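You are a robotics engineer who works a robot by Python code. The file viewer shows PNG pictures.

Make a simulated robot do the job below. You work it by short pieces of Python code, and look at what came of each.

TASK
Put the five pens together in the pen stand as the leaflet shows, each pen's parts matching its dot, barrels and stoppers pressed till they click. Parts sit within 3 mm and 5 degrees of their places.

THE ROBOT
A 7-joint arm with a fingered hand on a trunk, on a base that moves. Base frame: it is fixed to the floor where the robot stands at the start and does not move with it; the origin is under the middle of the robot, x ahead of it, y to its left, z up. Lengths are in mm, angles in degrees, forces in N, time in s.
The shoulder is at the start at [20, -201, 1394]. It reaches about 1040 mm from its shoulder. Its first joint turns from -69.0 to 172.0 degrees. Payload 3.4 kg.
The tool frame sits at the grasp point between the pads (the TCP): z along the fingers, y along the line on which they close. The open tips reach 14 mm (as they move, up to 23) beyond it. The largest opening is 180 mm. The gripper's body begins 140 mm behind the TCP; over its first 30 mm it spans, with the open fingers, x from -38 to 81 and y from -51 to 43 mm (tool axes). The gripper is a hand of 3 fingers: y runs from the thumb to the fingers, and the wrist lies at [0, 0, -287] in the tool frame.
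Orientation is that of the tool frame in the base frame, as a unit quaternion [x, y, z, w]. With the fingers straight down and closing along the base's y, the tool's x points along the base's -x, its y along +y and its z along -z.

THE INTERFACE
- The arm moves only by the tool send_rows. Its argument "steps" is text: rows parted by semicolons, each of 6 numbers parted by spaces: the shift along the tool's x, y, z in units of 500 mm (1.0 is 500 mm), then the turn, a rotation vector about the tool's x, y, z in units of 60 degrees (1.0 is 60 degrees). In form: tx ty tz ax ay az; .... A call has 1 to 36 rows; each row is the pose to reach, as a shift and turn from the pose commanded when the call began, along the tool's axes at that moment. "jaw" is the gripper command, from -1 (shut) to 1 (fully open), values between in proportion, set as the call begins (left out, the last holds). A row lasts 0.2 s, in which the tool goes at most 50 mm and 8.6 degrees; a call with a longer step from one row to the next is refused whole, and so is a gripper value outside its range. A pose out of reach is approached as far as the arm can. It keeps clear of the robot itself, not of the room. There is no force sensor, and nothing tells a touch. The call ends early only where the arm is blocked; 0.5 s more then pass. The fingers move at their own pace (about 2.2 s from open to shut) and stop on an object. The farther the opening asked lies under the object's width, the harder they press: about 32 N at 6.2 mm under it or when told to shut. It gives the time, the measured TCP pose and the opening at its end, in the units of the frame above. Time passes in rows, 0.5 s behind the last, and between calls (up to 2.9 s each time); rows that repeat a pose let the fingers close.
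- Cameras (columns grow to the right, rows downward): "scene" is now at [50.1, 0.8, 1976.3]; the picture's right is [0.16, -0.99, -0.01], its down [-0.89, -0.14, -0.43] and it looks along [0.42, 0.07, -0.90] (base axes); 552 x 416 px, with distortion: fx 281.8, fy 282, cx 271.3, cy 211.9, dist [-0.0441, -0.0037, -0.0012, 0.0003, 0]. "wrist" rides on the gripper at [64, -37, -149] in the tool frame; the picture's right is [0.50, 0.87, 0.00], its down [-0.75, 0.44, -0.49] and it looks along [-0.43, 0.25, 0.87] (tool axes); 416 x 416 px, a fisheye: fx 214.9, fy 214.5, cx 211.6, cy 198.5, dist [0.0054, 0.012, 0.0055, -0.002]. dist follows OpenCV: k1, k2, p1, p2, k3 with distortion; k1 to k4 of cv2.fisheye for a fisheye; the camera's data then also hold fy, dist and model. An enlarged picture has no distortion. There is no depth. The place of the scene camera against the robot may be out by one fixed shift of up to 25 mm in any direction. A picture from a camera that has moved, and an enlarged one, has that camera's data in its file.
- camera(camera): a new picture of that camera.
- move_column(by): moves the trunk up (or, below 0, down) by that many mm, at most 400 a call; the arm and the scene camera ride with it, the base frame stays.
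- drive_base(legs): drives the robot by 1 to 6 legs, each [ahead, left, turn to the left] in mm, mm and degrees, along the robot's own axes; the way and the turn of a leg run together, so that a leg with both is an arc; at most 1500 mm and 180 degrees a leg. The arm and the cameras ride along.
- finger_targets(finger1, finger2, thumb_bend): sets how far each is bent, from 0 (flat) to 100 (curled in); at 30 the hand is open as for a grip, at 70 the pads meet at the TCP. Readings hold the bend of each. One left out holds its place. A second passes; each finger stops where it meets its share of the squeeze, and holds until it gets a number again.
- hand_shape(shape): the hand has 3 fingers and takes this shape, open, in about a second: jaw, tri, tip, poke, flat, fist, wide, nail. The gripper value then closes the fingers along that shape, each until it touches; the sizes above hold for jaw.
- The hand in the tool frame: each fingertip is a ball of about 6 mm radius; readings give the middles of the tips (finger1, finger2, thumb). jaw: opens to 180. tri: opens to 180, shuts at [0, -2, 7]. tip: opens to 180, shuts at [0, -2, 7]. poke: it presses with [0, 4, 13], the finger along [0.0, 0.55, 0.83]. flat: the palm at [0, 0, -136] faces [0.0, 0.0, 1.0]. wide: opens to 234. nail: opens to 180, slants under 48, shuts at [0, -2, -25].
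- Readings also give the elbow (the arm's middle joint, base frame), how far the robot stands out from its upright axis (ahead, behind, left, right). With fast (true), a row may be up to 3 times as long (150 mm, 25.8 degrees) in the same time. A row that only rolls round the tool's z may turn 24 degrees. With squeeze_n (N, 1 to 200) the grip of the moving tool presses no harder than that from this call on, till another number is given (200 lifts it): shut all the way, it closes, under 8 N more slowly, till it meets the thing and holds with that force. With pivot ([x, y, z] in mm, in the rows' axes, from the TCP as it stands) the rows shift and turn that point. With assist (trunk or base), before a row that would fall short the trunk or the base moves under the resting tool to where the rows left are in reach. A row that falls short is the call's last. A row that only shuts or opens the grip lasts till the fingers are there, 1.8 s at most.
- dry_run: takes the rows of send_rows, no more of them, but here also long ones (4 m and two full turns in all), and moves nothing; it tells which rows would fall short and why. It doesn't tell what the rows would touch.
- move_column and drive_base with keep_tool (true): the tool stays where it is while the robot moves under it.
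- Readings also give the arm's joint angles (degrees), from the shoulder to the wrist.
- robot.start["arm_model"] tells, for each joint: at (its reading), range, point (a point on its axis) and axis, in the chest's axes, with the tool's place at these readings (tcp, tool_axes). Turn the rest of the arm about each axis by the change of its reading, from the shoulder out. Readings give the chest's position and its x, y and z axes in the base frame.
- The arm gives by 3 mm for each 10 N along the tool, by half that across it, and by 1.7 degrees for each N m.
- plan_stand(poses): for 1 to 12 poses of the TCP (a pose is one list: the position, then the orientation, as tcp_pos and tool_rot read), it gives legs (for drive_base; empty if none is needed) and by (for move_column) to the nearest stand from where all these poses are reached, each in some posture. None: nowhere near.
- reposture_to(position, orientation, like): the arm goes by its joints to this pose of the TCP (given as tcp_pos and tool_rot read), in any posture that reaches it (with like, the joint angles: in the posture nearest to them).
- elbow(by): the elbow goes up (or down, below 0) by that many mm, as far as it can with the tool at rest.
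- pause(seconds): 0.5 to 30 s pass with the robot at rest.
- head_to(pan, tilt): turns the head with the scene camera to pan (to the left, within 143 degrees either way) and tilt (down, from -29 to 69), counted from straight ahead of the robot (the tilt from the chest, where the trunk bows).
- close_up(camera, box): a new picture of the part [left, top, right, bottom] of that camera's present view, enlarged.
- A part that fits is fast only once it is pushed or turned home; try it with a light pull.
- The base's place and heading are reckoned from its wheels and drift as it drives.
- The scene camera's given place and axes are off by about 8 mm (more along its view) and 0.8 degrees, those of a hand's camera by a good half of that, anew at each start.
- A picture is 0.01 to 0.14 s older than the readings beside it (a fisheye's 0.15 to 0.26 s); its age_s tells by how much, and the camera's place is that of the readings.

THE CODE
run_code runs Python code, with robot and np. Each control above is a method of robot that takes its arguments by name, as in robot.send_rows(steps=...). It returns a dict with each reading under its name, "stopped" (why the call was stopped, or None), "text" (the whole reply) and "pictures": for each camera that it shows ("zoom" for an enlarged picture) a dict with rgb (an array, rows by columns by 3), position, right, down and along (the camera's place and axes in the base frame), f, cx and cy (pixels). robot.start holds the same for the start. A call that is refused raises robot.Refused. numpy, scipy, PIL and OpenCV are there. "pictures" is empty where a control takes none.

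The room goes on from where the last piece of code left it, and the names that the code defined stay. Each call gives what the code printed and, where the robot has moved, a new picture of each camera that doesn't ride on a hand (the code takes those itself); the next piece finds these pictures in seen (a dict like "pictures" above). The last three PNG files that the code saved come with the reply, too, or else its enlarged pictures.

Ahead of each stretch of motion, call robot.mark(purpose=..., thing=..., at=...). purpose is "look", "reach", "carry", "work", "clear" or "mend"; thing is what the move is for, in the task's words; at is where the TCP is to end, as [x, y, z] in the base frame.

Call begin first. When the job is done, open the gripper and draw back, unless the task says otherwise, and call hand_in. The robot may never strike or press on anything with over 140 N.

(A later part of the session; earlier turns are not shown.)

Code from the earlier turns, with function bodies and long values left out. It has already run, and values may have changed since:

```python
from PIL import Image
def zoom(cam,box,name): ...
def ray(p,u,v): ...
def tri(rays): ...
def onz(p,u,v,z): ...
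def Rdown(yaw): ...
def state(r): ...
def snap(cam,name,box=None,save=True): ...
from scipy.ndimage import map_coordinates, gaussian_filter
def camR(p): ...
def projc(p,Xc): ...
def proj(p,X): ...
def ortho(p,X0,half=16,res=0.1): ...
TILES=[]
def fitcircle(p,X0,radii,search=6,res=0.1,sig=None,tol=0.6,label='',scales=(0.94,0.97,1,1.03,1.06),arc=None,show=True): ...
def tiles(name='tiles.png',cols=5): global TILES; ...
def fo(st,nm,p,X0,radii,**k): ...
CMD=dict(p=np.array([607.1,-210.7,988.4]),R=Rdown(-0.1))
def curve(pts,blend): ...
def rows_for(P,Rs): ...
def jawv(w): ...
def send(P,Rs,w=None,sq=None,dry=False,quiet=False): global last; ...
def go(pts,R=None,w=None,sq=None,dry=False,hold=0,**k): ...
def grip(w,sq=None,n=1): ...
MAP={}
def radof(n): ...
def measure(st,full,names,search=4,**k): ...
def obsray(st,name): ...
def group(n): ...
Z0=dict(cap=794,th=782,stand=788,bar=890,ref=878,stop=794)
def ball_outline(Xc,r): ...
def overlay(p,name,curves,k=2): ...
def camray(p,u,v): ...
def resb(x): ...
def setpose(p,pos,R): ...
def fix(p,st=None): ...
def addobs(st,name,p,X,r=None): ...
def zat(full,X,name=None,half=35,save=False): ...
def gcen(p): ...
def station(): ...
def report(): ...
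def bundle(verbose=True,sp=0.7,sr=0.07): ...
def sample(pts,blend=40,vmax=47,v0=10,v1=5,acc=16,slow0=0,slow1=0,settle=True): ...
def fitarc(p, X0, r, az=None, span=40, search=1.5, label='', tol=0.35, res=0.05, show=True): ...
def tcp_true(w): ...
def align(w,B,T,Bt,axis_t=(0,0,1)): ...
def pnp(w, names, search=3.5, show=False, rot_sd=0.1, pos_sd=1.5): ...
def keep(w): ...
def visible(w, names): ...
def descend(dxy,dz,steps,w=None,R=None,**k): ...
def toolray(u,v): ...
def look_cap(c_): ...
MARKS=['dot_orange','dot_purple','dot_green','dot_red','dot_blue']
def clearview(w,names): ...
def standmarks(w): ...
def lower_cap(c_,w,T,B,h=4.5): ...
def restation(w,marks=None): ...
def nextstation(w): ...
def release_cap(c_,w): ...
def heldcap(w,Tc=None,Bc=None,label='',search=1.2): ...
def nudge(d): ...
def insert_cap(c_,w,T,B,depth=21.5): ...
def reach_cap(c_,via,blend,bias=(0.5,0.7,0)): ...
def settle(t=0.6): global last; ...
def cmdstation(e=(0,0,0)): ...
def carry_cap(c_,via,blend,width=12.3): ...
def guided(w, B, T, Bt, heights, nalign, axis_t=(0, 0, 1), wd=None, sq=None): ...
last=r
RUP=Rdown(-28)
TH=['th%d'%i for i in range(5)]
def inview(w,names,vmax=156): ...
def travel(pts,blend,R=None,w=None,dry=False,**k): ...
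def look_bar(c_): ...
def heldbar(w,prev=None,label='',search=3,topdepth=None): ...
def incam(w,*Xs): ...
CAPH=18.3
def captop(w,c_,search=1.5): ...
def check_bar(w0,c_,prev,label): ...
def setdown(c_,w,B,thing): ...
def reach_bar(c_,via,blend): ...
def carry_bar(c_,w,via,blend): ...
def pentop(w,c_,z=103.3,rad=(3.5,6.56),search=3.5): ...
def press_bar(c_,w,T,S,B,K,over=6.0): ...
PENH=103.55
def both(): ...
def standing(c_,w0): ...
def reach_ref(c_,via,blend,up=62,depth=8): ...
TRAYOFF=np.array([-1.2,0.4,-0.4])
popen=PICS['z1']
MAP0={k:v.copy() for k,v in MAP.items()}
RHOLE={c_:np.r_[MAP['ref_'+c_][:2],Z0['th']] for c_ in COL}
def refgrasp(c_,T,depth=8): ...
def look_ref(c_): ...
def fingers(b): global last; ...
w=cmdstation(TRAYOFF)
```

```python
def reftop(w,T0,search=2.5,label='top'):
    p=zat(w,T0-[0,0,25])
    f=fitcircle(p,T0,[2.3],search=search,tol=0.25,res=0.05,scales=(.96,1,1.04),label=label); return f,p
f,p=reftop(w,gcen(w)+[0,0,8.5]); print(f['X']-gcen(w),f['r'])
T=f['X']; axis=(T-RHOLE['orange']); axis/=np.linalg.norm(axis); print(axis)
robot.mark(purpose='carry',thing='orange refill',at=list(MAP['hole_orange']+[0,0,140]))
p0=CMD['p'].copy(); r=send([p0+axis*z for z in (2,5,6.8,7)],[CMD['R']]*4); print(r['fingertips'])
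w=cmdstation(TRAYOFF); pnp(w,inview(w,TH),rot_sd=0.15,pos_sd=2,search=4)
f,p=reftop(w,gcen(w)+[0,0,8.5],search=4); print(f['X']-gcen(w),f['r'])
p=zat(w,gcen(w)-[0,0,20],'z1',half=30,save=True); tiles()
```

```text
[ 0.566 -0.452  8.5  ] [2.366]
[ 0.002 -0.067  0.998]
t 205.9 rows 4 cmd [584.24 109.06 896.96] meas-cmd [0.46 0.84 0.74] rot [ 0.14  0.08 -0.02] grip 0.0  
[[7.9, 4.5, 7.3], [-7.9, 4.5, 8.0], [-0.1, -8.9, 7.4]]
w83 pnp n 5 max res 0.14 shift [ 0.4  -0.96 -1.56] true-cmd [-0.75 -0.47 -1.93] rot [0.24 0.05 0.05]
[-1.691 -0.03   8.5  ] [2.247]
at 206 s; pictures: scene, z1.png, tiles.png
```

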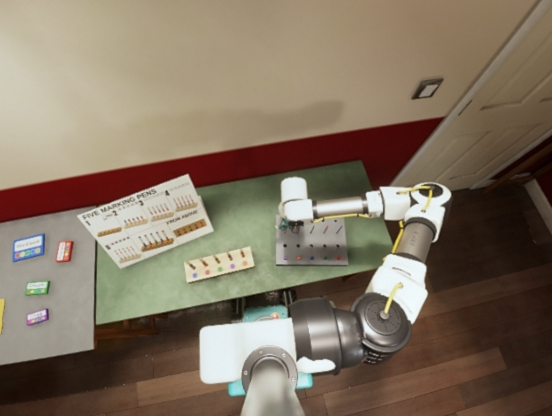

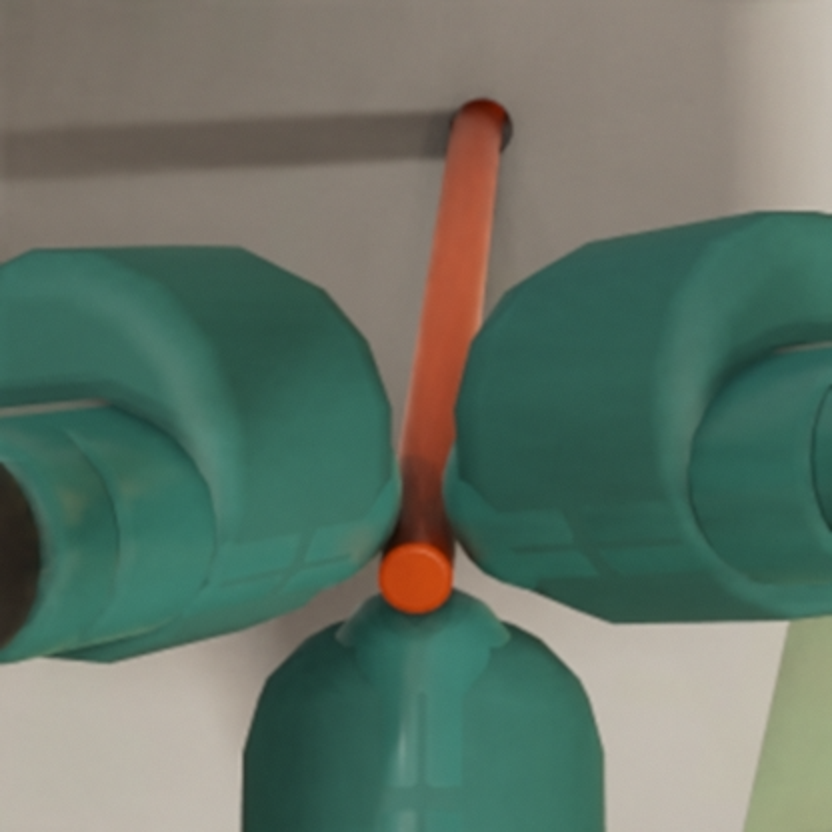

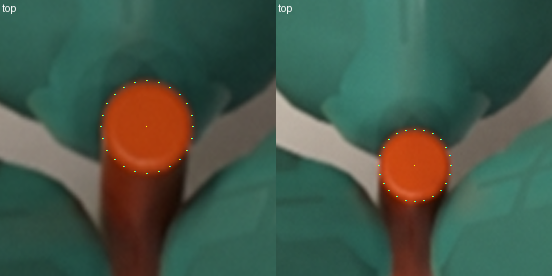

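```python
robot.mark(purpose='mend',thing='orange refill',at=list(p0))
r=send([p0+axis*z for z in (4.5,1.5,0.1,0)],[CMD['R']]*4)
fingers(70.7)
w=cmdstation(TRAYOFF); pnp(w,inview(w,TH),rot_sd=0.15,pos_sd=2,search=4)
f,p=reftop(w,gcen(w)+[0,0,8.5],search=4); print(f['X']-gcen(w),f['r'])
p=zat(w,gcen(w)-[0,0,20],'z1',half=30,save=True); tiles()
```

```text
t 206.8 rows 4 cmd [584.23 109.52 889.98] meas-cmd [0.57 0.18 0.12] rot [ 0.14  0.08 -0.02] grip 0.0  
t 207.7 bend [69.0, 70.0, 70.0] tips [[7.9, 4.1, 8.3], [-5.7, 4.5, 8.2], [0.4, -6.7, 6.9]] radii [8.9 7.3 6.7] grip 0.2 None
w84 pnp n 5 max res 0.09 shift [-0.21 -1.79  0.08] true-cmd [-1.36 -0.87 -0.29] rot [0.28 0.05 0.03]
[0.615 0.071 8.5  ] [2.387]
at 208 s; pictures: scene, z1.png, tiles.png
```

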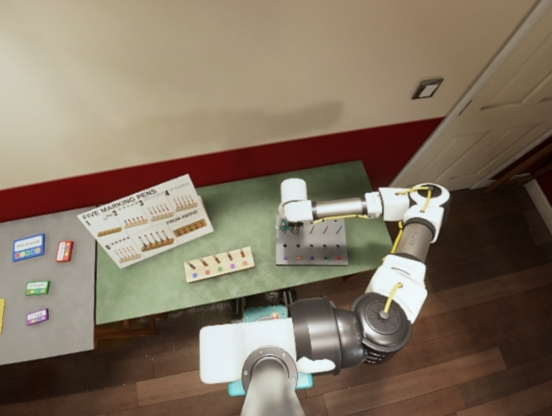

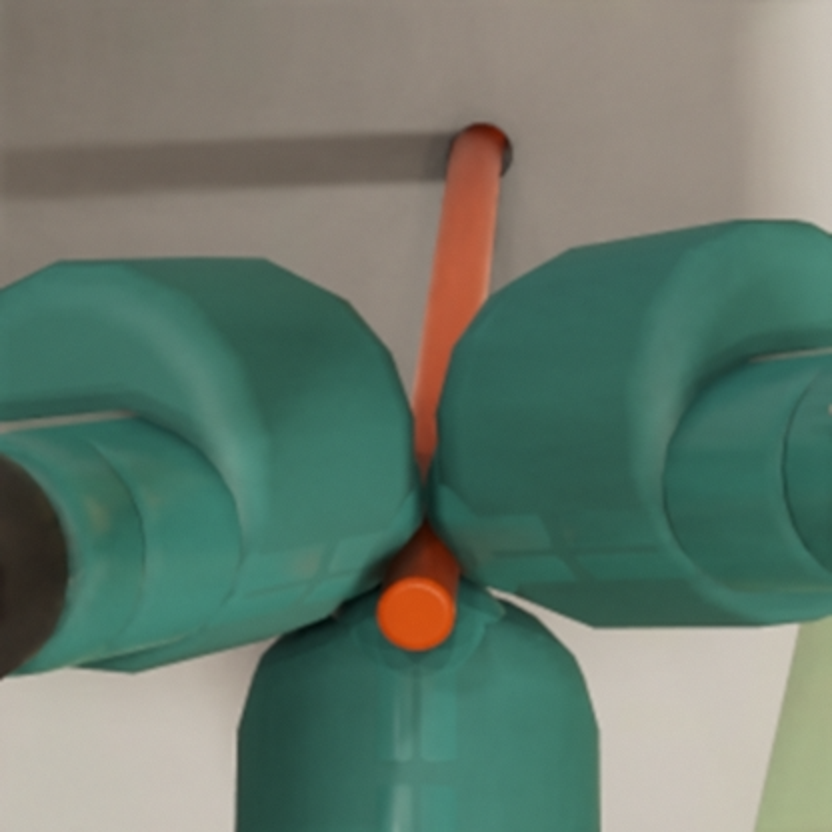

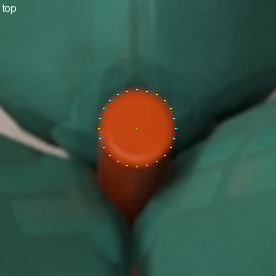

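```python
robot.mark(purpose='carry',thing='orange refill',at=list(MAP['hole_orange']+[0,0,140]))
p0=CMD['p'].copy(); r=send([p0+axis*z for z in (2,6,10,11.8,12)],[CMD['R']]*5); print(r['fingertips'])
w=cmdstation(TRAYOFF); pnp(w,inview(w,TH),rot_sd=0.15,pos_sd=2,search=4)
f,p=reftop(w,gcen(w)+[0,0,8.5],search=4); print(f['X']-gcen(w),f['r'])
p=zat(w,gcen(w)-[0,0,20],'z1',half=30,save=True); tiles()
H=MAP['hole_orange']
travel([CMD['p']+axis*60,(560,200,1060),np.r_[H[:2],1075],np.r_[H[:2],1050]],[30,60,20],dry=True)
```

```text
t 209.1 rows 5 cmd [584.25 108.72 901.95] meas-cmd [-0.25  1.78 -0.65] rot [ 0.14  0.08 -0.02] grip 0.2  
[[7.9, 4.1, 8.3], [-6.2, 2.9, 8.7], [0.5, -6.3, 7.1]]
w85 pnp n 5 max res 0.06 shift [-0.04 -1.48 -0.56] true-cmd [-1.2  -0.85 -0.94] rot [0.27 0.21 0.04]
[0.596 0.254 8.5  ] [2.381]
every row is in reach
fingertips at the last pose, as now bent (base frame): [[495.0, 307.0, 1043.0], [506.0, 300.0, 1043.0], [497.0, 295.0, 1044.0]]
at 209 s; pictures: scene, z1.png, tiles.png
```

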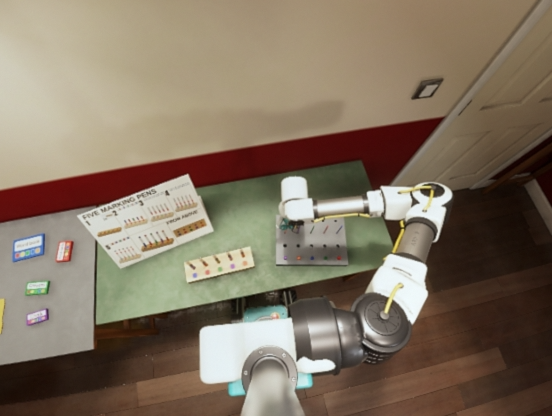

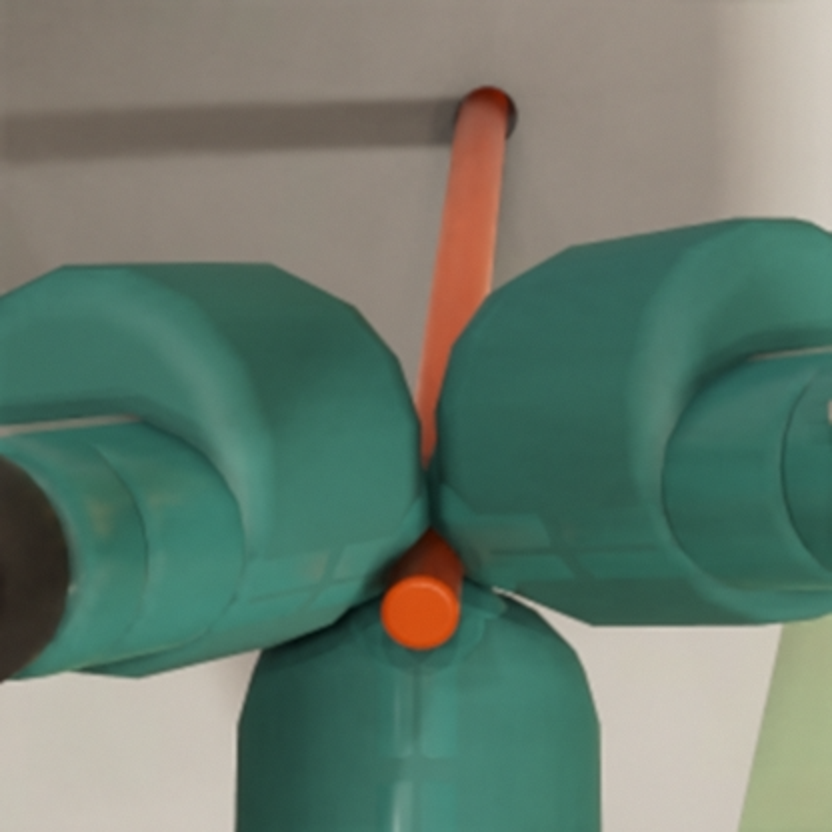

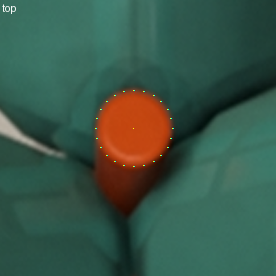

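```python
LR=123.0
T=w['position']+(f['X']-w['position'])*(gcen(w)[2]+9.6-w['position'][2])/(f['X'][2]-w['position'][2])
axis=T-(RHOLE['orange']+[0,-0.4,0]); axis/=np.linalg.norm(axis); print(axis)
def carry_ref(c_,w,T,axis,via,blend,clear=12,lift=60):
    Bp=T-axis*LR; K=MAP['hole_'+c_]+[0,0,CAPH+PENH]
    pn,Rn=align(w,Bp,T,K+[0,0,clear]); pn=pn+(tcp_true(w)-CMD['p'])-np.array([-0.7,0.6,0])
    prev=incam(w,T,Bp)
    robot.mark(purpose='carry',thing=c_+' refill',at=list(pn-[0,0,clear+100]))
    travel([CMD['p']+axis*lift]+via+[pn+[0,0,24],pn],blend,R=Rn,slow0=20,v0=7); settle(0.6); print(last['fingertips'])
    w=cmdstation([-0.7,0.6,0]); pnp(w,inview(w,MARKS),rot_sd=0.15,pos_sd=2,search=4)
    return w,prev
w,prev=carry_ref('orange',w,T,axis,[(565,190,1062)],[25,70,20],lift=90)
T0,B0=[w['position']+camR(w)@x for x in prev]
p=zat(w,B0,'z1',half=30,save=True); overlay(p,'z1.png',[proj(p,np.array([B0,MAP['hole_orange']+[0,0,CAPH+PENH]]))])
Image.fromarray(w['rgb']).resize((832,832),Image.BICUBIC).save('w.png')
```

```text
[-0.009 -0.063  0.998]
t 212.7 rows 17 cmd [ 499.86  297.76 1049.31] meas-cmd [0.64 1.14 2.59] rot [ 0.06  0.36 -0.14] grip 0.2  
[[7.9, 4.1, 8.3], [-6.2, 2.9, 8.7], [0.5, -6.3, 7.1]]
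w86 pnp n 5 max res 0.04 shift [0.08 0.56 1.22] true-cmd [-0.58  1.02  1.24] rot [ 0.07  0.34 -0.06]
at 213 s; pictures: scene, z1.png, w.png
```

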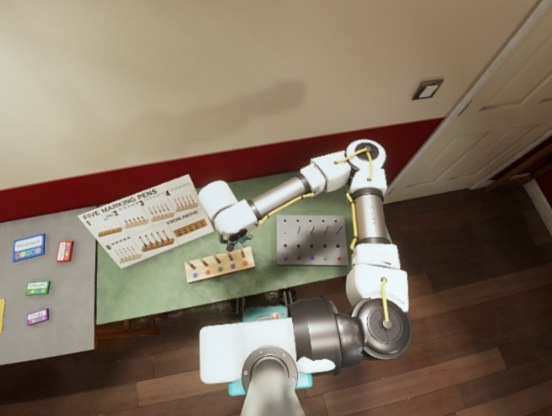

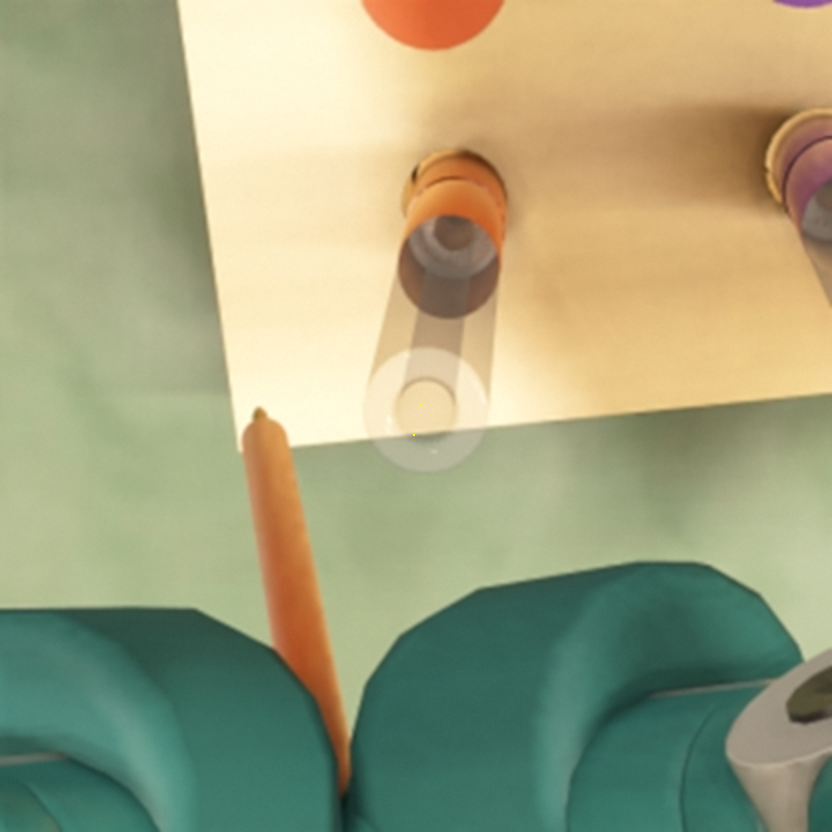

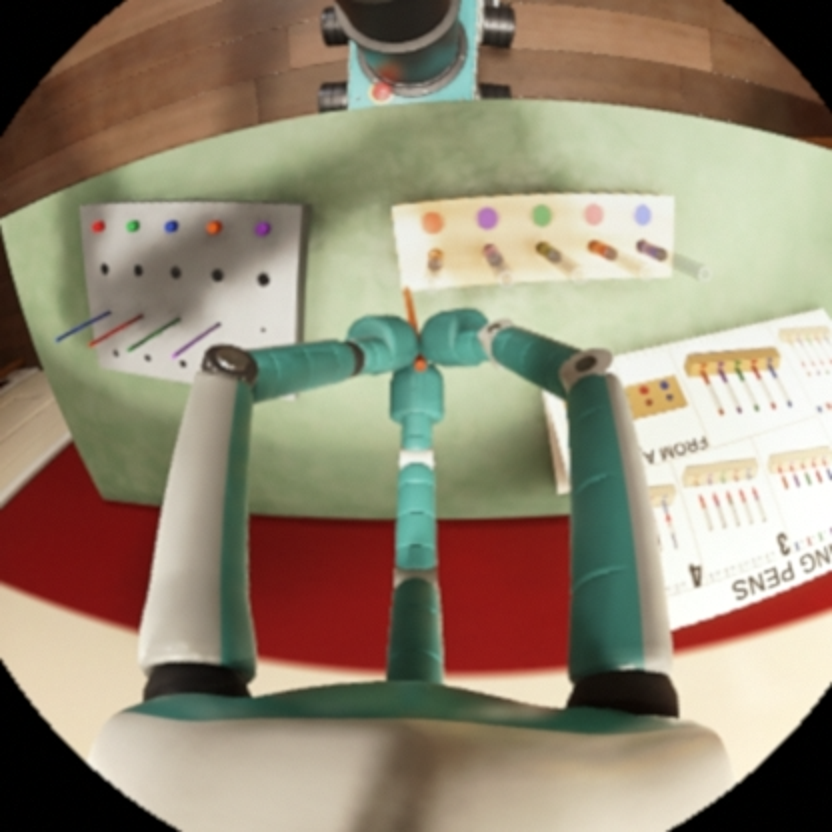

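```python
sf=snap('scene','sf',save=False); fix(sf)
dl=[]
for n in MARKS[:4]:
    f=fitcircle(zat(sf,MAP[n]),MAP[n],radof(n),search=9,tol=0.5,label=n); print(n,(f['X']-MAP[n]).round(2),f['n'],f['rms']); dl.append(f['X']-MAP[n])
tiles()
ps=zat(sf,B0+[0,-12,20],'a1',half=15); Image.fromarray(ps['rgb']).resize((1104,834),Image.BICUBIC).save('a1.png')
pw=zat(w,B0+[0,-16,5],'a2',half=15,save=True); print(ps['f'],pw['f'])
```

```text
dot_orange [0.23 0.35 0.  ] 120 0.04968102008071895
dot_purple [0.16 0.37 0.  ] 120 0.026500653252292495
dot_green [0.07 0.24 0.  ] 120 0.050332047249934675
dot_red [0.23 0.19 0.  ] 120 0.05211376090220768
3886.8 1551.9
at 213 s; pictures: tiles.png, a1.png, a2.png
```

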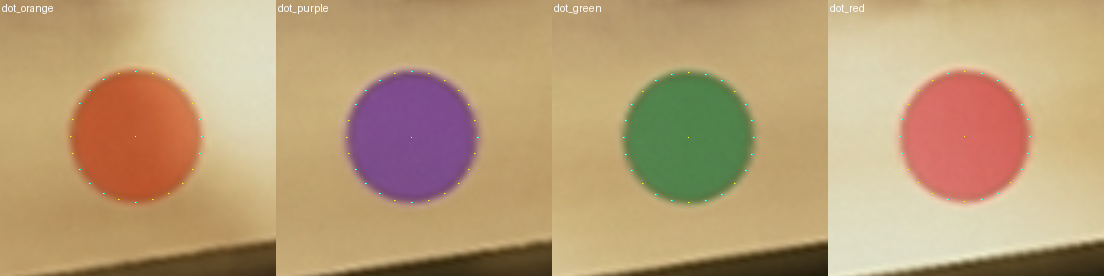

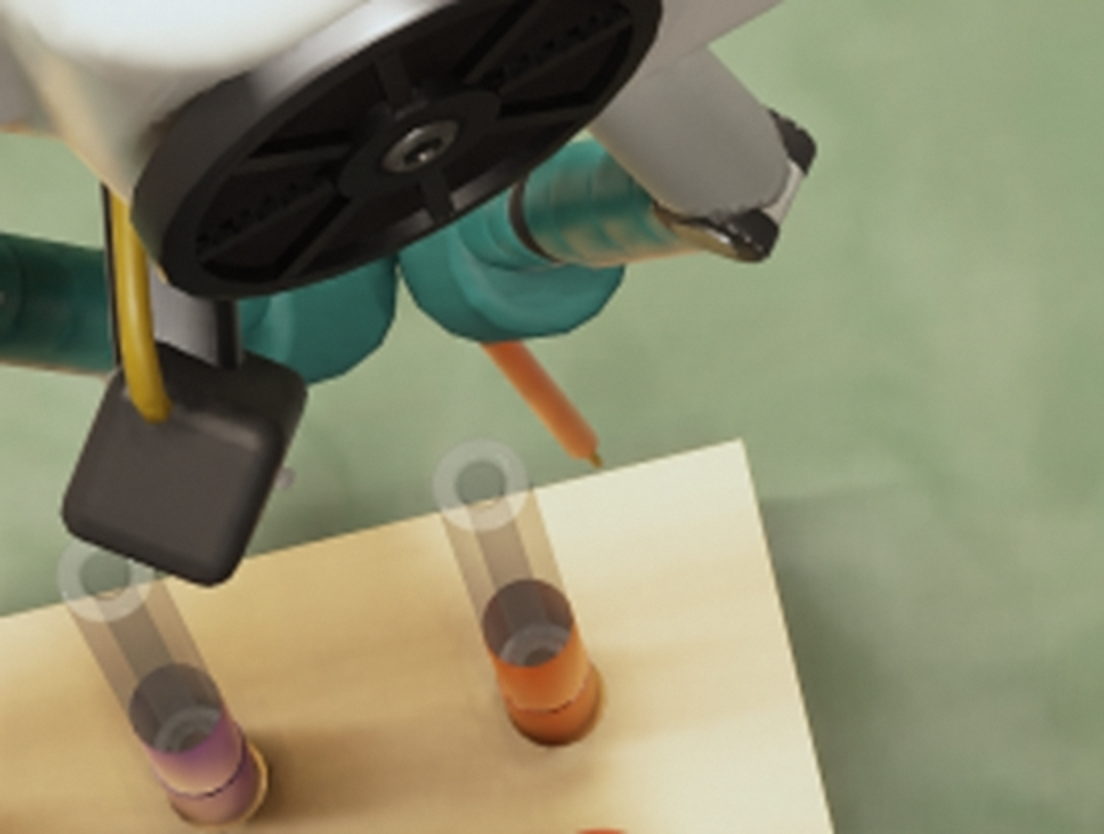

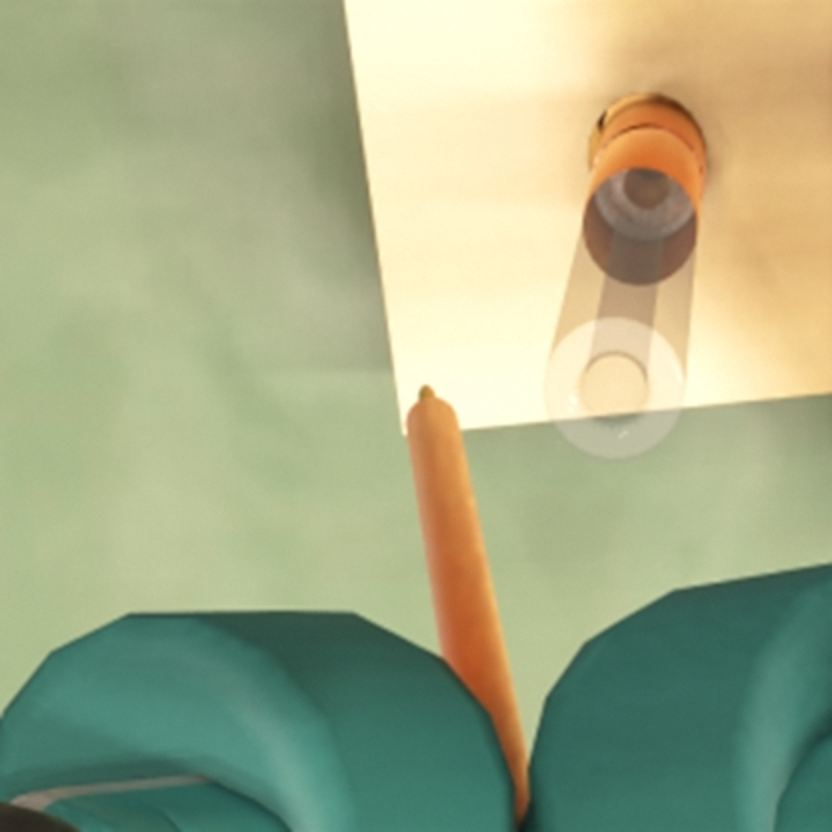

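```python
sh=np.mean(dl,0); ps['position']=ps['position']-sh
Xt,res=tri([ray(ps,599/2-.25,464/2-.25),ray(pw,426/2-.25,391/2-.25)]); print('tip',Xt,res)
Xb,res=tri([ray(ps,481/2-.25,484/2-.25),ray(pw,615/2-.25,387/2-.25)]); print('barrel',Xb-MAP['hole_orange']-[0,0,CAPH+PENH],res)
f,p=reftop(w,T0,search=3); print(f['X']-T0,f['r'],T0-gcen(w))
T=f['X']; print('length',np.linalg.norm(T-Xt))
fb=pentop(w,'orange',z=PENH); print(fb['X']-MAP['hole_orange'],fb['r'])
for L in (118,123,128):
    o,dd=ray(pw,426/2-.25,391/2-.25); b_=dd@(T-o); t=b_+np.sqrt(b_**2-((T-o)@(T-o)-L*L)); print(L,o+dd*t-fb['X'])
# width of the rod near its tip
def rodwidth(p,X,axis):
    d_=X-p['position']; side=np.cross(axis,d_); side/=np.linalg.norm(side); t=np.arange(-5,5,0.02)
    prof=np.mean([np.stack([map_coordinates(p['rgb'][...,c].astype(float),proj(p,X+axis*k+np.outer(t,side))[:,::-1].T,order=1) for c in range(3)],1) for k in np.linspace(-4,4,9)],0)
    g=np.linalg.norm(gaussian_filter(prof,(4,0),order=(1,0)),axis=1); return t[:250][g[:250].argmax()],t[250:][g[250:].argmax()]
ax=(T-Xt)/np.linalg.norm(T-Xt)
for k in (25,40,55): print(k,rodwidth(pw,Xt+ax*k,ax))
C=MAP0['ref_orange']+[-0.3,-0.19,0]
for k in (20,50,80): print('standing',k,rodwidth(popen,C-[0,0,k],np.array([0,0,1.])))
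tiles()
```

```text
tip [499.451 282.349 921.858] [0.12950400452686112, 0.12950400452685612]
barrel [ 1.914  0.54  -6.217] [0.04291912388887151, 0.04291912388883468]
[0.148 1.342 0.   ] [2.339] [0.191 0.879 9.561]
length 132.23198159215235
[  0.372   0.518 121.85 ] [3.416 6.518]
118 [ -3.548 -15.706  19.516]
123 [ -2.307 -16.154  14.498]
128 [ -1.071 -16.6     9.495]
25 (np.float64(-2.3600000000000563), np.float64(2.279999999999845))
40 (np.float64(-2.3400000000000567), np.float64(2.2599999999998452))
55 (np.float64(-2.3000000000000576), np.float64(2.2599999999998452))
standing 20 (np.float64(-2.1600000000000605), np.float64(1.8399999999998542))
standing 50 (np.float64(-2.560000000000052), np.float64(1.8799999999998533))
standing 80 (np.float64(-3.040000000000042), np.float64(1.519999999999861))
at 213 s; pictures: tiles.png
```

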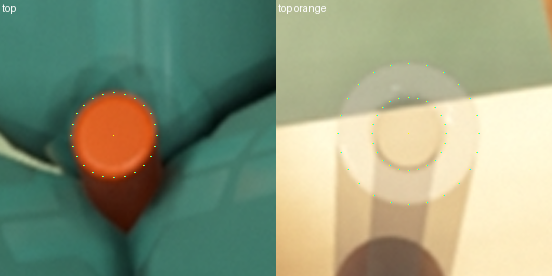

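```python
LR=124.5
def onsphere(o,dd,T,L):
    b_=dd@(T-o); return o+dd*(b_+np.sqrt(b_**2-((T-o)@(T-o)-L*L)))
Xt=onsphere(*ray(pw,426/2-.25,391/2-.25),T,LR); ax=(T-Xt)/LR
for Lb in (110,113,116):
    E=fitarc(pw,T-ax*Lb,2.25,span=75,search=1.5,label='L%d'%Lb); print(Lb,(E-(T-ax*Lb)).round(2))
Km=fb['X']
robot.mark(purpose='carry',thing='orange refill',at=list(Km+[0,0,20]))
prev=incam(w,T,Xt); h0=(Xt-Km)[2]; print(h0)
guided(w,Xt,T,Km,list(np.linspace(h0,7,6)[1:])+[6.9,6.9],5); settle(0.5)
w=cmdstation([-0.7,0.6,0]); pnp(w,inview(w,MARKS),rot_sd=0.15,pos_sd=2,search=4)
T0,B0=[w['position']+camR(w)@x for x in prev]; print(B0-Km,T0-B0)
p=zat(w,B0,'z1',half=20,save=True); overlay(p,'z1.png',[proj(p,np.array([B0,Km]))]); tiles()
```

```text
110 [-1.   -0.24  0.  ]
113 [-0.22 -0.08  0.  ]
116 [0.56 0.1  0.  ]
12.995583943207407
t 214.8 rows 7 cmd [ 499.99  296.85 1044.24] meas-cmd [-0.39  0.35  0.86] rot [ 0.25  0.33 -0.04] grip 0.2  
w87 pnp n 5 max res 0.08 shift [-0.59 -0.34  0.89] true-cmd [-1.35  0.27  0.87] rot [ 0.13  0.39 -0.06]
[-0.865 -0.625  6.525] [  0.09   -0.126 124.5  ]
at 215 s; pictures: scene, z1.png, tiles.png
```

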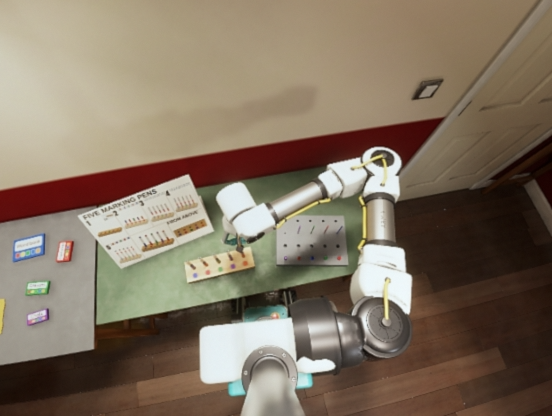

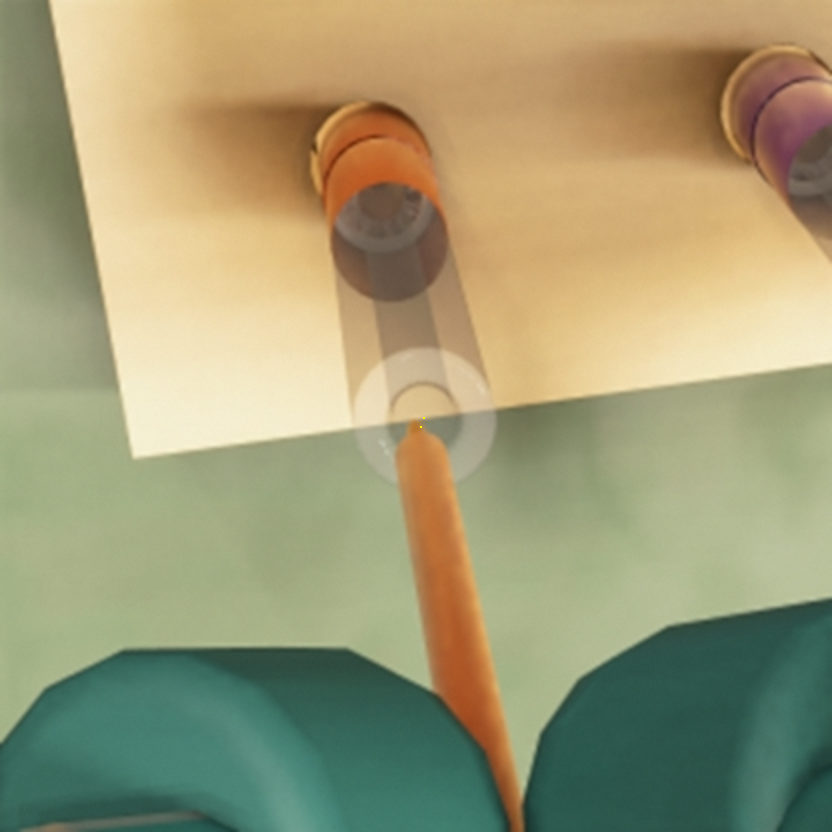

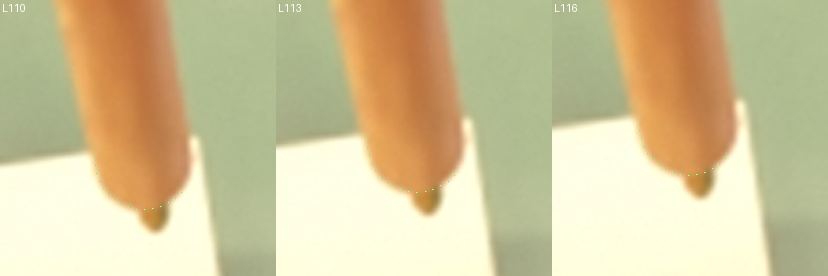

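```python
LBODY=113.9
def heldref(w,T0,B0,search=1.5):
    f,p=reftop(w,T0,search=2.5); T=f['X']
    ax=(T-B0)/np.linalg.norm(T-B0); E0=T-ax*LBODY; pz=zat(w,E0,half=20)
    E=fitarc(pz,E0,2.25,span=75,search=search,label='body end')
    dd=(E-w['position'])/np.linalg.norm(E-w['position']); E=onsphere(w['position'],dd,T,LBODY)
    ax=(T-E)/LBODY; B=T-ax*LR
    print('top-g',(T-gcen(w)).round(2),'tip-pred',(B-B0).round(2),'top-tip',(T-B).round(1)); return T,B
T,B=heldref(w,T0,B0); print(B-Km)
def feed_ref(c_,w,T,B,Km,depth=103.5,nalign=2):
    h0=(B-Km)[2]; prev=incam(w,T,B)
    hs=list(np.linspace(h0,3.0,nalign+1)[1:])+[0,-4,-8.5,-13,-20,-32,-48,-66,-82,-94,-depth+2,-depth]
    robot.mark(purpose='carry',thing=c_+' refill',at=list(CMD['p']-[0,0,h0+depth]))
    guided(w,B,T,Km,hs,nalign)
    w=cmdstation([-0.7,0.6,0]); pnp(w,inview(w,MARKS),rot_sd=0.15,pos_sd=2,search=4)
    T0=w['position']+camR(w)@prev[0]; f,p=reftop(w,T0,search=4); print('top-mouth',(f['X']-Km).round(2),'slip',(f['X']-T0).round(2),f['r'])
    zat(w,Km-[0,0,20],'z1',save=True); tiles()
    return w,f['X']-T0
if np.linalg.norm((B-Km)[:2])<2: w,slip=feed_ref('orange',w,T,B,Km)
```

```text
top-g [0.16 0.87 9.78] tip-pred [-1.27 -1.68  0.02] top-tip [  1.3   1.6 124.5]
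[-2.137 -2.309  6.542]
at 215 s; pictures: 847_zoom.png, 848_zoom.png
```

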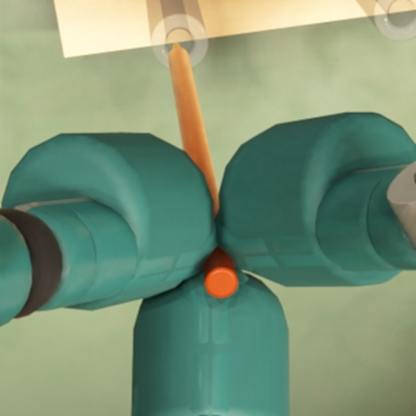

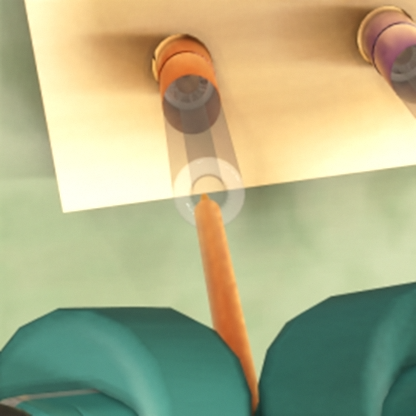

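```python
def fitrod(w,T,B0,lat=25,back=9,label='rod'):
    ax=(T-B0)/np.linalg.norm(T-B0); E0=T-ax*LBODY; p=zat(w,E0,half=35 if lat>6 else 24)
    img=np.stack([gaussian_filter(p['rgb'][...,c].astype(float),0.8) for c in range(3)],-1)
    def samp(X):
        uv=proj(p,X.reshape(-1,3)); return np.stack([map_coordinates(img[...,c],uv[:,::-1].T,order=1,mode='nearest') for c in range(3)],-1).reshape(X.shape[:-1]+(3,))
    v=E0-p['position']; side=np.cross(ax,v); side/=np.linalg.norm(side); fwd=np.cross(side,ax); fwd*=np.sign(fwd@(-v))  # toward the camera
    ks=np.linspace(0.58,0.80,12)*LBODY; best=None
    def score(s_):
        a_=(E0+side*s_-T); a_/=np.linalg.norm(a_); C=T+np.outer(ks,a_)
        o=np.array([-2.5,-2.0,2.0,2.5]); c=samp(C[:,None,:]+o[None,:,None]*side)
        l=np.linalg.norm(c[:,0]-c[:,1],axis=1); r_=np.linalg.norm(c[:,3]-c[:,2],axis=1); return np.sqrt(np.minimum(l,r_)).mean()+0.3*np.sqrt(l+r_).mean()
    S=np.arange(-lat,lat,0.15); s_=S[np.argmax([score(x) for x in S])]
    # follow the middle down to the first sharp change of colour
    a_=(E0+side*s_-T); a_/=np.linalg.norm(a_); k=np.arange(0.72*LBODY,1.6*LBODY,0.2); ends=[]
    for o in (-1.2,1.2):
        c=samp(T+np.outer(k,a_)+side*o); g=np.linalg.norm(gaussian_filter(c,(2,0),order=(1,0)),axis=1)/0.2
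        thr=max(3.0,4*np.median(g[:60])); i=np.argmax(g>thr)
        while i+1<len(g) and g[i+1]>g[i]: i+=1
        ends.append(T+k[i]*a_)
    Xe=np.mean(ends,0); v=Xe-p['position']; v/=np.linalg.norm(v); Xe=onsphere(p['position'],v,T,LBODY)
    up=np.cross(side,v); up*=np.sign(up@fwd); E=Xe-up*1.85
    E=fitarc(p,E,2.25,span=88,search=0.3,label=label)
    v=E-p['position']; E=onsphere(p['position'],v/np.linalg.norm(v),T,LBODY)
    B=T+(E-T)/LBODY*LR
    q=dict(p); overlay(p,'z1.png',[proj(p,np.array([B,E]+[T+(E-T)*u+side*o for u in (.6,.7,.8,.9) for o in(-2.25,2.25)]))])
    print('ends differ',np.linalg.norm(ends[0]-ends[1]).round(1),'tip-pred',(B-B0).round(2),'top-tip',(T-B).round(1)); return B
TILES.clear()
B=fitrod(w,T,B0); print(B-Km); tiles()
```

```text
ends differ 0.8 tip-pred [-0.12 -0.45  0.  ] top-tip [  0.2   0.4 124.5]
[-0.981 -1.075  6.526]
at 215 s; pictures: z1.png, tiles.png
```

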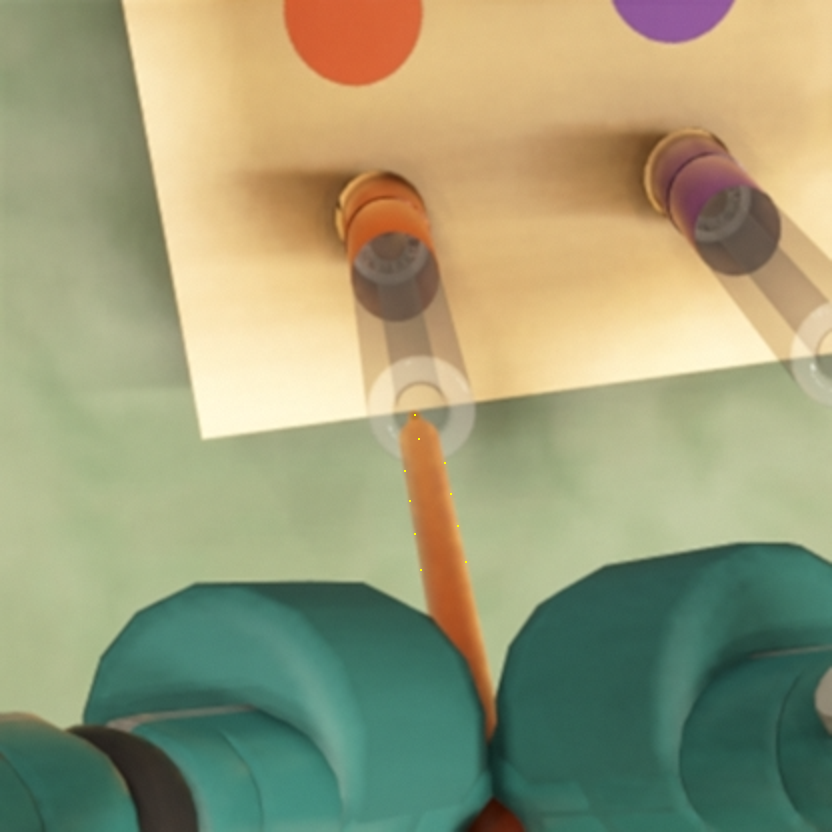

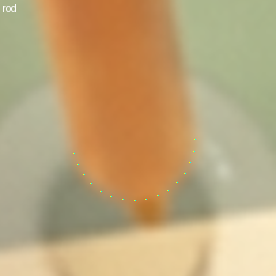

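```python
w,slip=feed_ref('orange',w,T,B,Km)
```

```text
t 218.5 rows 14 cmd [500.81 297.58 934.21] meas-cmd [0.09 0.82 1.39] rot [ 0.03  0.19 -0.16] grip 0.2  
w88 pnp n 5 max res 0.07 shift [ 0.25 -0.59  2.53] true-cmd [-0.4  -0.07  2.55] rot [-0.04  0.06 -0.11]
top-mouth [ 1.12 -0.2  22.68] slip [0.19 0.12 0.  ] [2.344]
at 218 s; pictures: scene, z1.png, tiles.png
```

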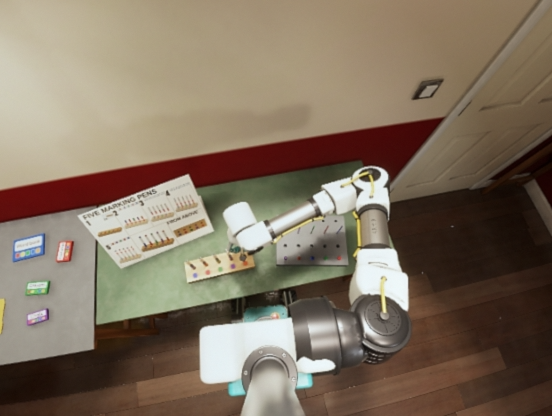

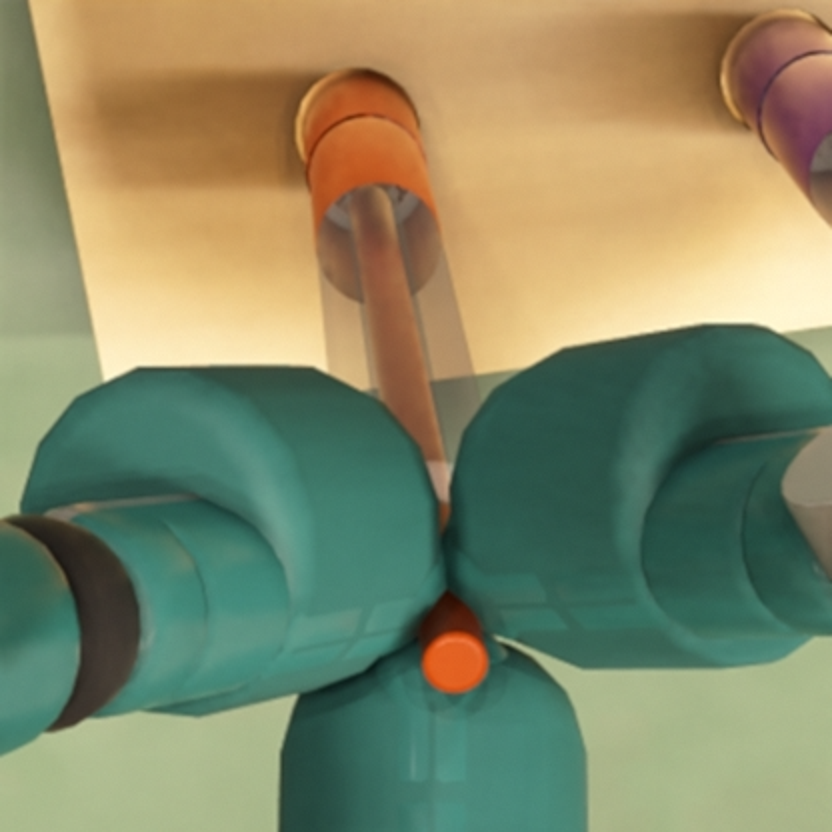

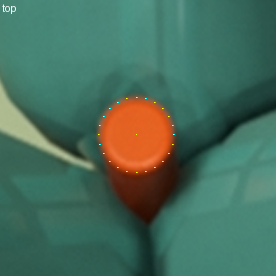

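```python
def release_ref(c_,w,Km):
    robot.mark(purpose='clear',thing=c_+' refill',at=list(CMD['p']))
    fingers(66)
    w=cmdstation([-0.7,0.6,0]); pnp(w,inview(w,MARKS),rot_sd=0.15,pos_sd=2,search=4)
    p=zat(w,Km-[0,0,10],'z2',half=28,save=True)
    fb=pentop(w,c_,z=PENH); print('mouth',(fb['X']-MAP['hole_'+c_]).round(2),fb['r'])
    f=fitcircle(p,Km-[0,0,8],[2.25],search=3.5,tol=0.25,res=0.05,scales=(1,),label='refill top'); 
    v=f['X']-p['position']; t=((fb['X']-p['position'])[:2]@v[:2])/(v[:2]@v[:2]); print('refill top under the mouth',(p['position']+v*t-fb['X']).round(2),f['r'])
    tiles(); return w
w=release_ref('orange',w,Km)
```

```text
t 219.5 bend [66.0, 66.0, 66.0] tips [[13.8, 8.0, 7.9], [-13.1, 7.8, 6.6], [0.4, -14.7, 7.1]] radii [16.  15.2 14.7] grip 11.6 None
w89 pnp n 5 max res 0.09 shift [ 0.05 -0.5   0.84] true-cmd [-0.65  0.15  0.85] rot [ 0.02  0.03 -0.09]
mouth [  0.18   0.37 121.85] [3.474 6.517]
refill top under the mouth [-0.06  0.31 -7.2 ] [2.286]
at 220 s; pictures: scene, z2.png, tiles.png
```

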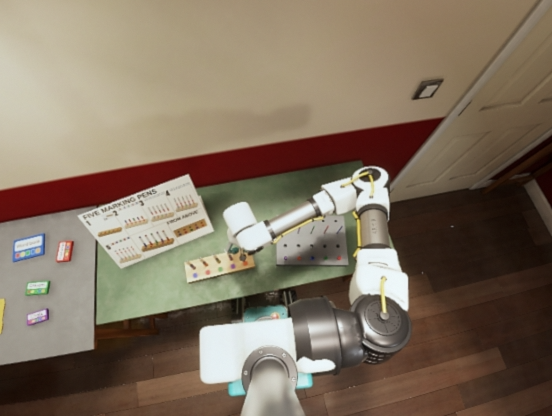

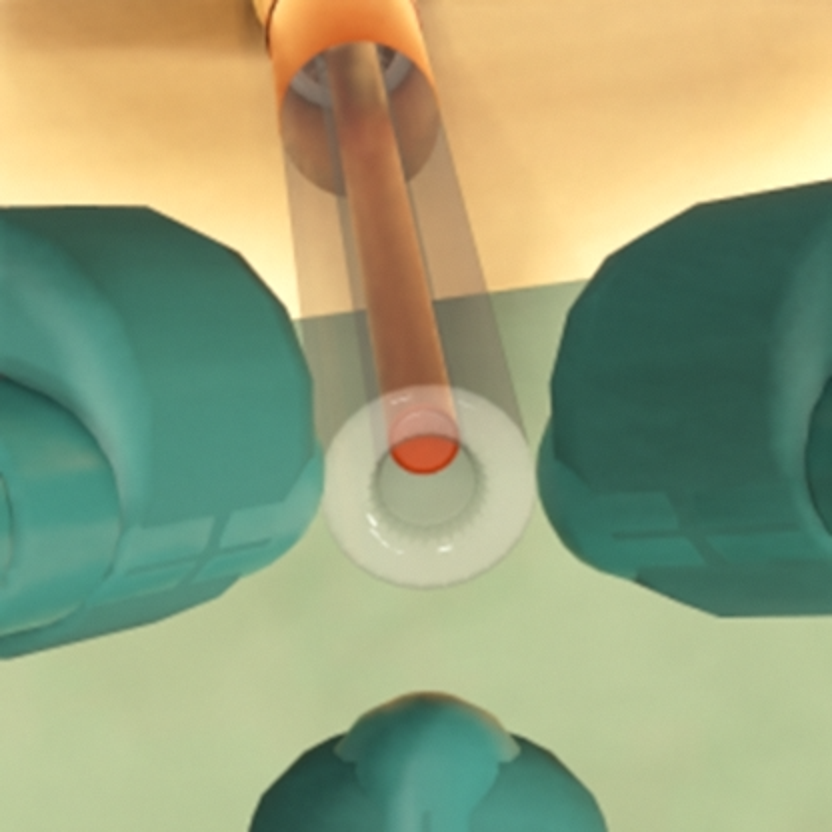

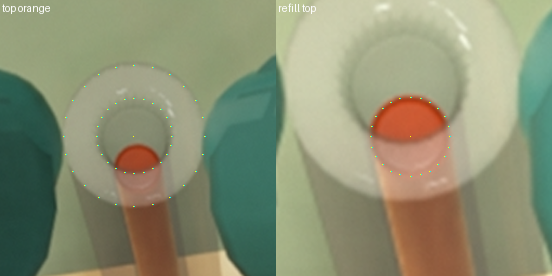

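```python
TRAYOFF=np.array([-0.8,-0.4,-0.1])
def reach_ref(c_,up=35):
    G=refgrasp(c_,MAP['ref_'+c_],9); tgt=G+[0,0,7.3]-TRAYOFF
    robot.mark(purpose='reach',thing=c_+' refill',at=list(tgt))
    p0=CMD['p']
    travel([p0+[0,0,up],tgt+[0,0,62],tgt],[22,38],R=RUP,slow0=4); settle(0.5)
    return look_ref(c_)
def look_ref(c_):
    w=cmdstation(TRAYOFF); pnp(w,inview(w,TH),rot_sd=0.15,pos_sd=2,search=4)
    C=MAP['ref_'+c_]; p=zat(w,C-[0,0,25],'z1',save=True)
    f=fitcircle(p,C,[2.2],search=3,tol=0.3,res=0.05,scales=(.95,1,1.05),label=c_)
    off=refgrasp(c_,f['X'],9)-gcen(w)
    print('grasp-g',off.round(2),'top-map',(f['X']-C).round(2),'lean',(f['X']-RHOLE[c_]).round(1),f['r'],f['n'],f['rms']); tiles()
    return w,off,f['X']
w,off,T=reach_ref('purple')
```

```text
t 222.7 rows 14 cmd [576.17  60.03 888.75] meas-cmd [0.13 2.87 0.75] rot [ 0.17  0.19 -0.13] grip 11.4  
w90 pnp n 5 max res 0.09 shift [ 0.41  0.04 -0.57] true-cmd [-0.33 -0.05 -0.64] rot [ 0.25  0.2  -0.09]
grasp-g [-0.41 -0.19  0.54] top-map [0.04 0.21 0.  ] lean [-3.1  0.2 98.2] [2.203] 118 0.026140745338703832
at 223 s; pictures: scene, z1.png, tiles.png
```

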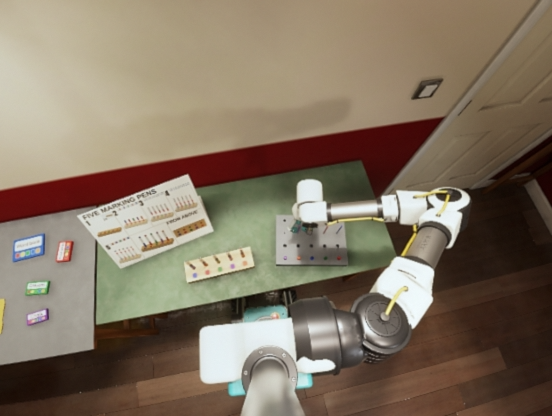

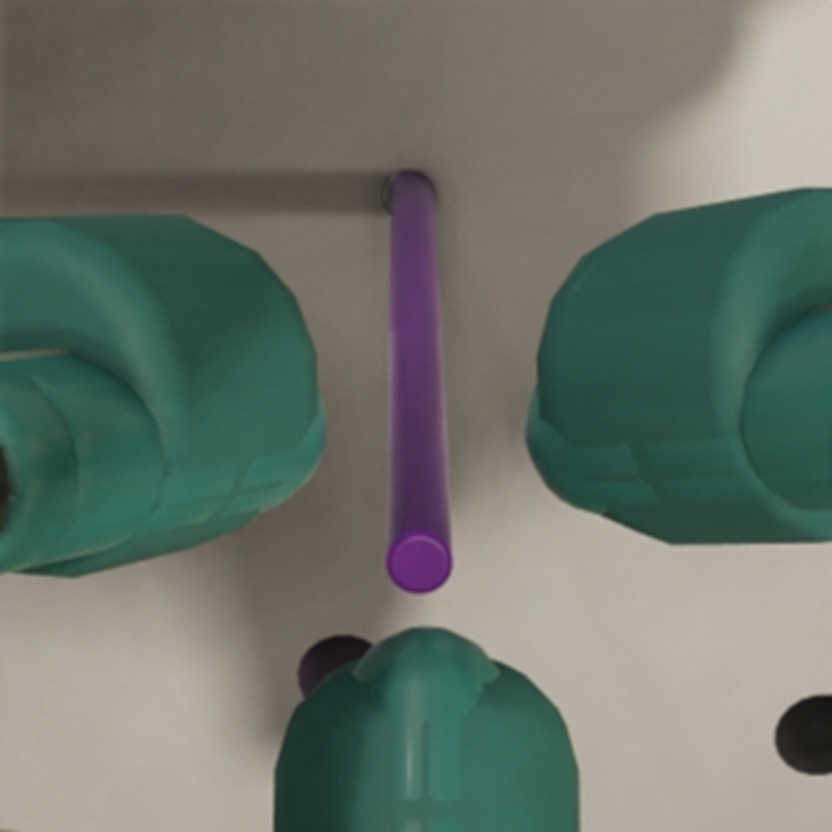

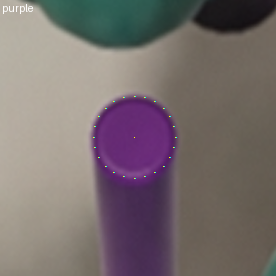

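```python
def grip_ref(c_,b=70.4):
    robot.mark(purpose='reach',thing=c_+' refill',at=list(CMD['p']))
    fingers(b)
    w=cmdstation(TRAYOFF); pnp(w,inview(w,TH),rot_sd=0.15,pos_sd=2,search=4)
    g=gcen(w); f,p=reftop(w,np.r_[g[:2],Z0['ref']],search=3); T=f['X']; print('top-g',(T-g).round(2),f['r'])
    zat(w,g-[0,0,20],'z1',half=30,save=True); tiles()
    axis=T-RHOLE[c_]; axis/=np.linalg.norm(axis)
    return w,T,axis
w,T,axis=grip_ref('purple')
```

```text
t 224.5 bend [69.0, 69.0, 70.0] tips [[6.1, 3.9, 7.5], [-5.5, 4.1, 8.0], [0.1, -6.9, 8.2]] radii [7.2 6.9 6.9] grip 0.2 None
w91 pnp n 5 max res 0.1 shift [ 0.47  0.1  -0.49] true-cmd [-0.27 -0.04 -0.56] rot [ 0.23  0.19 -0.1 ]
top-g [0.53 0.5  9.48] [2.257]
at 225 s; pictures: scene, z1.png, tiles.png
```

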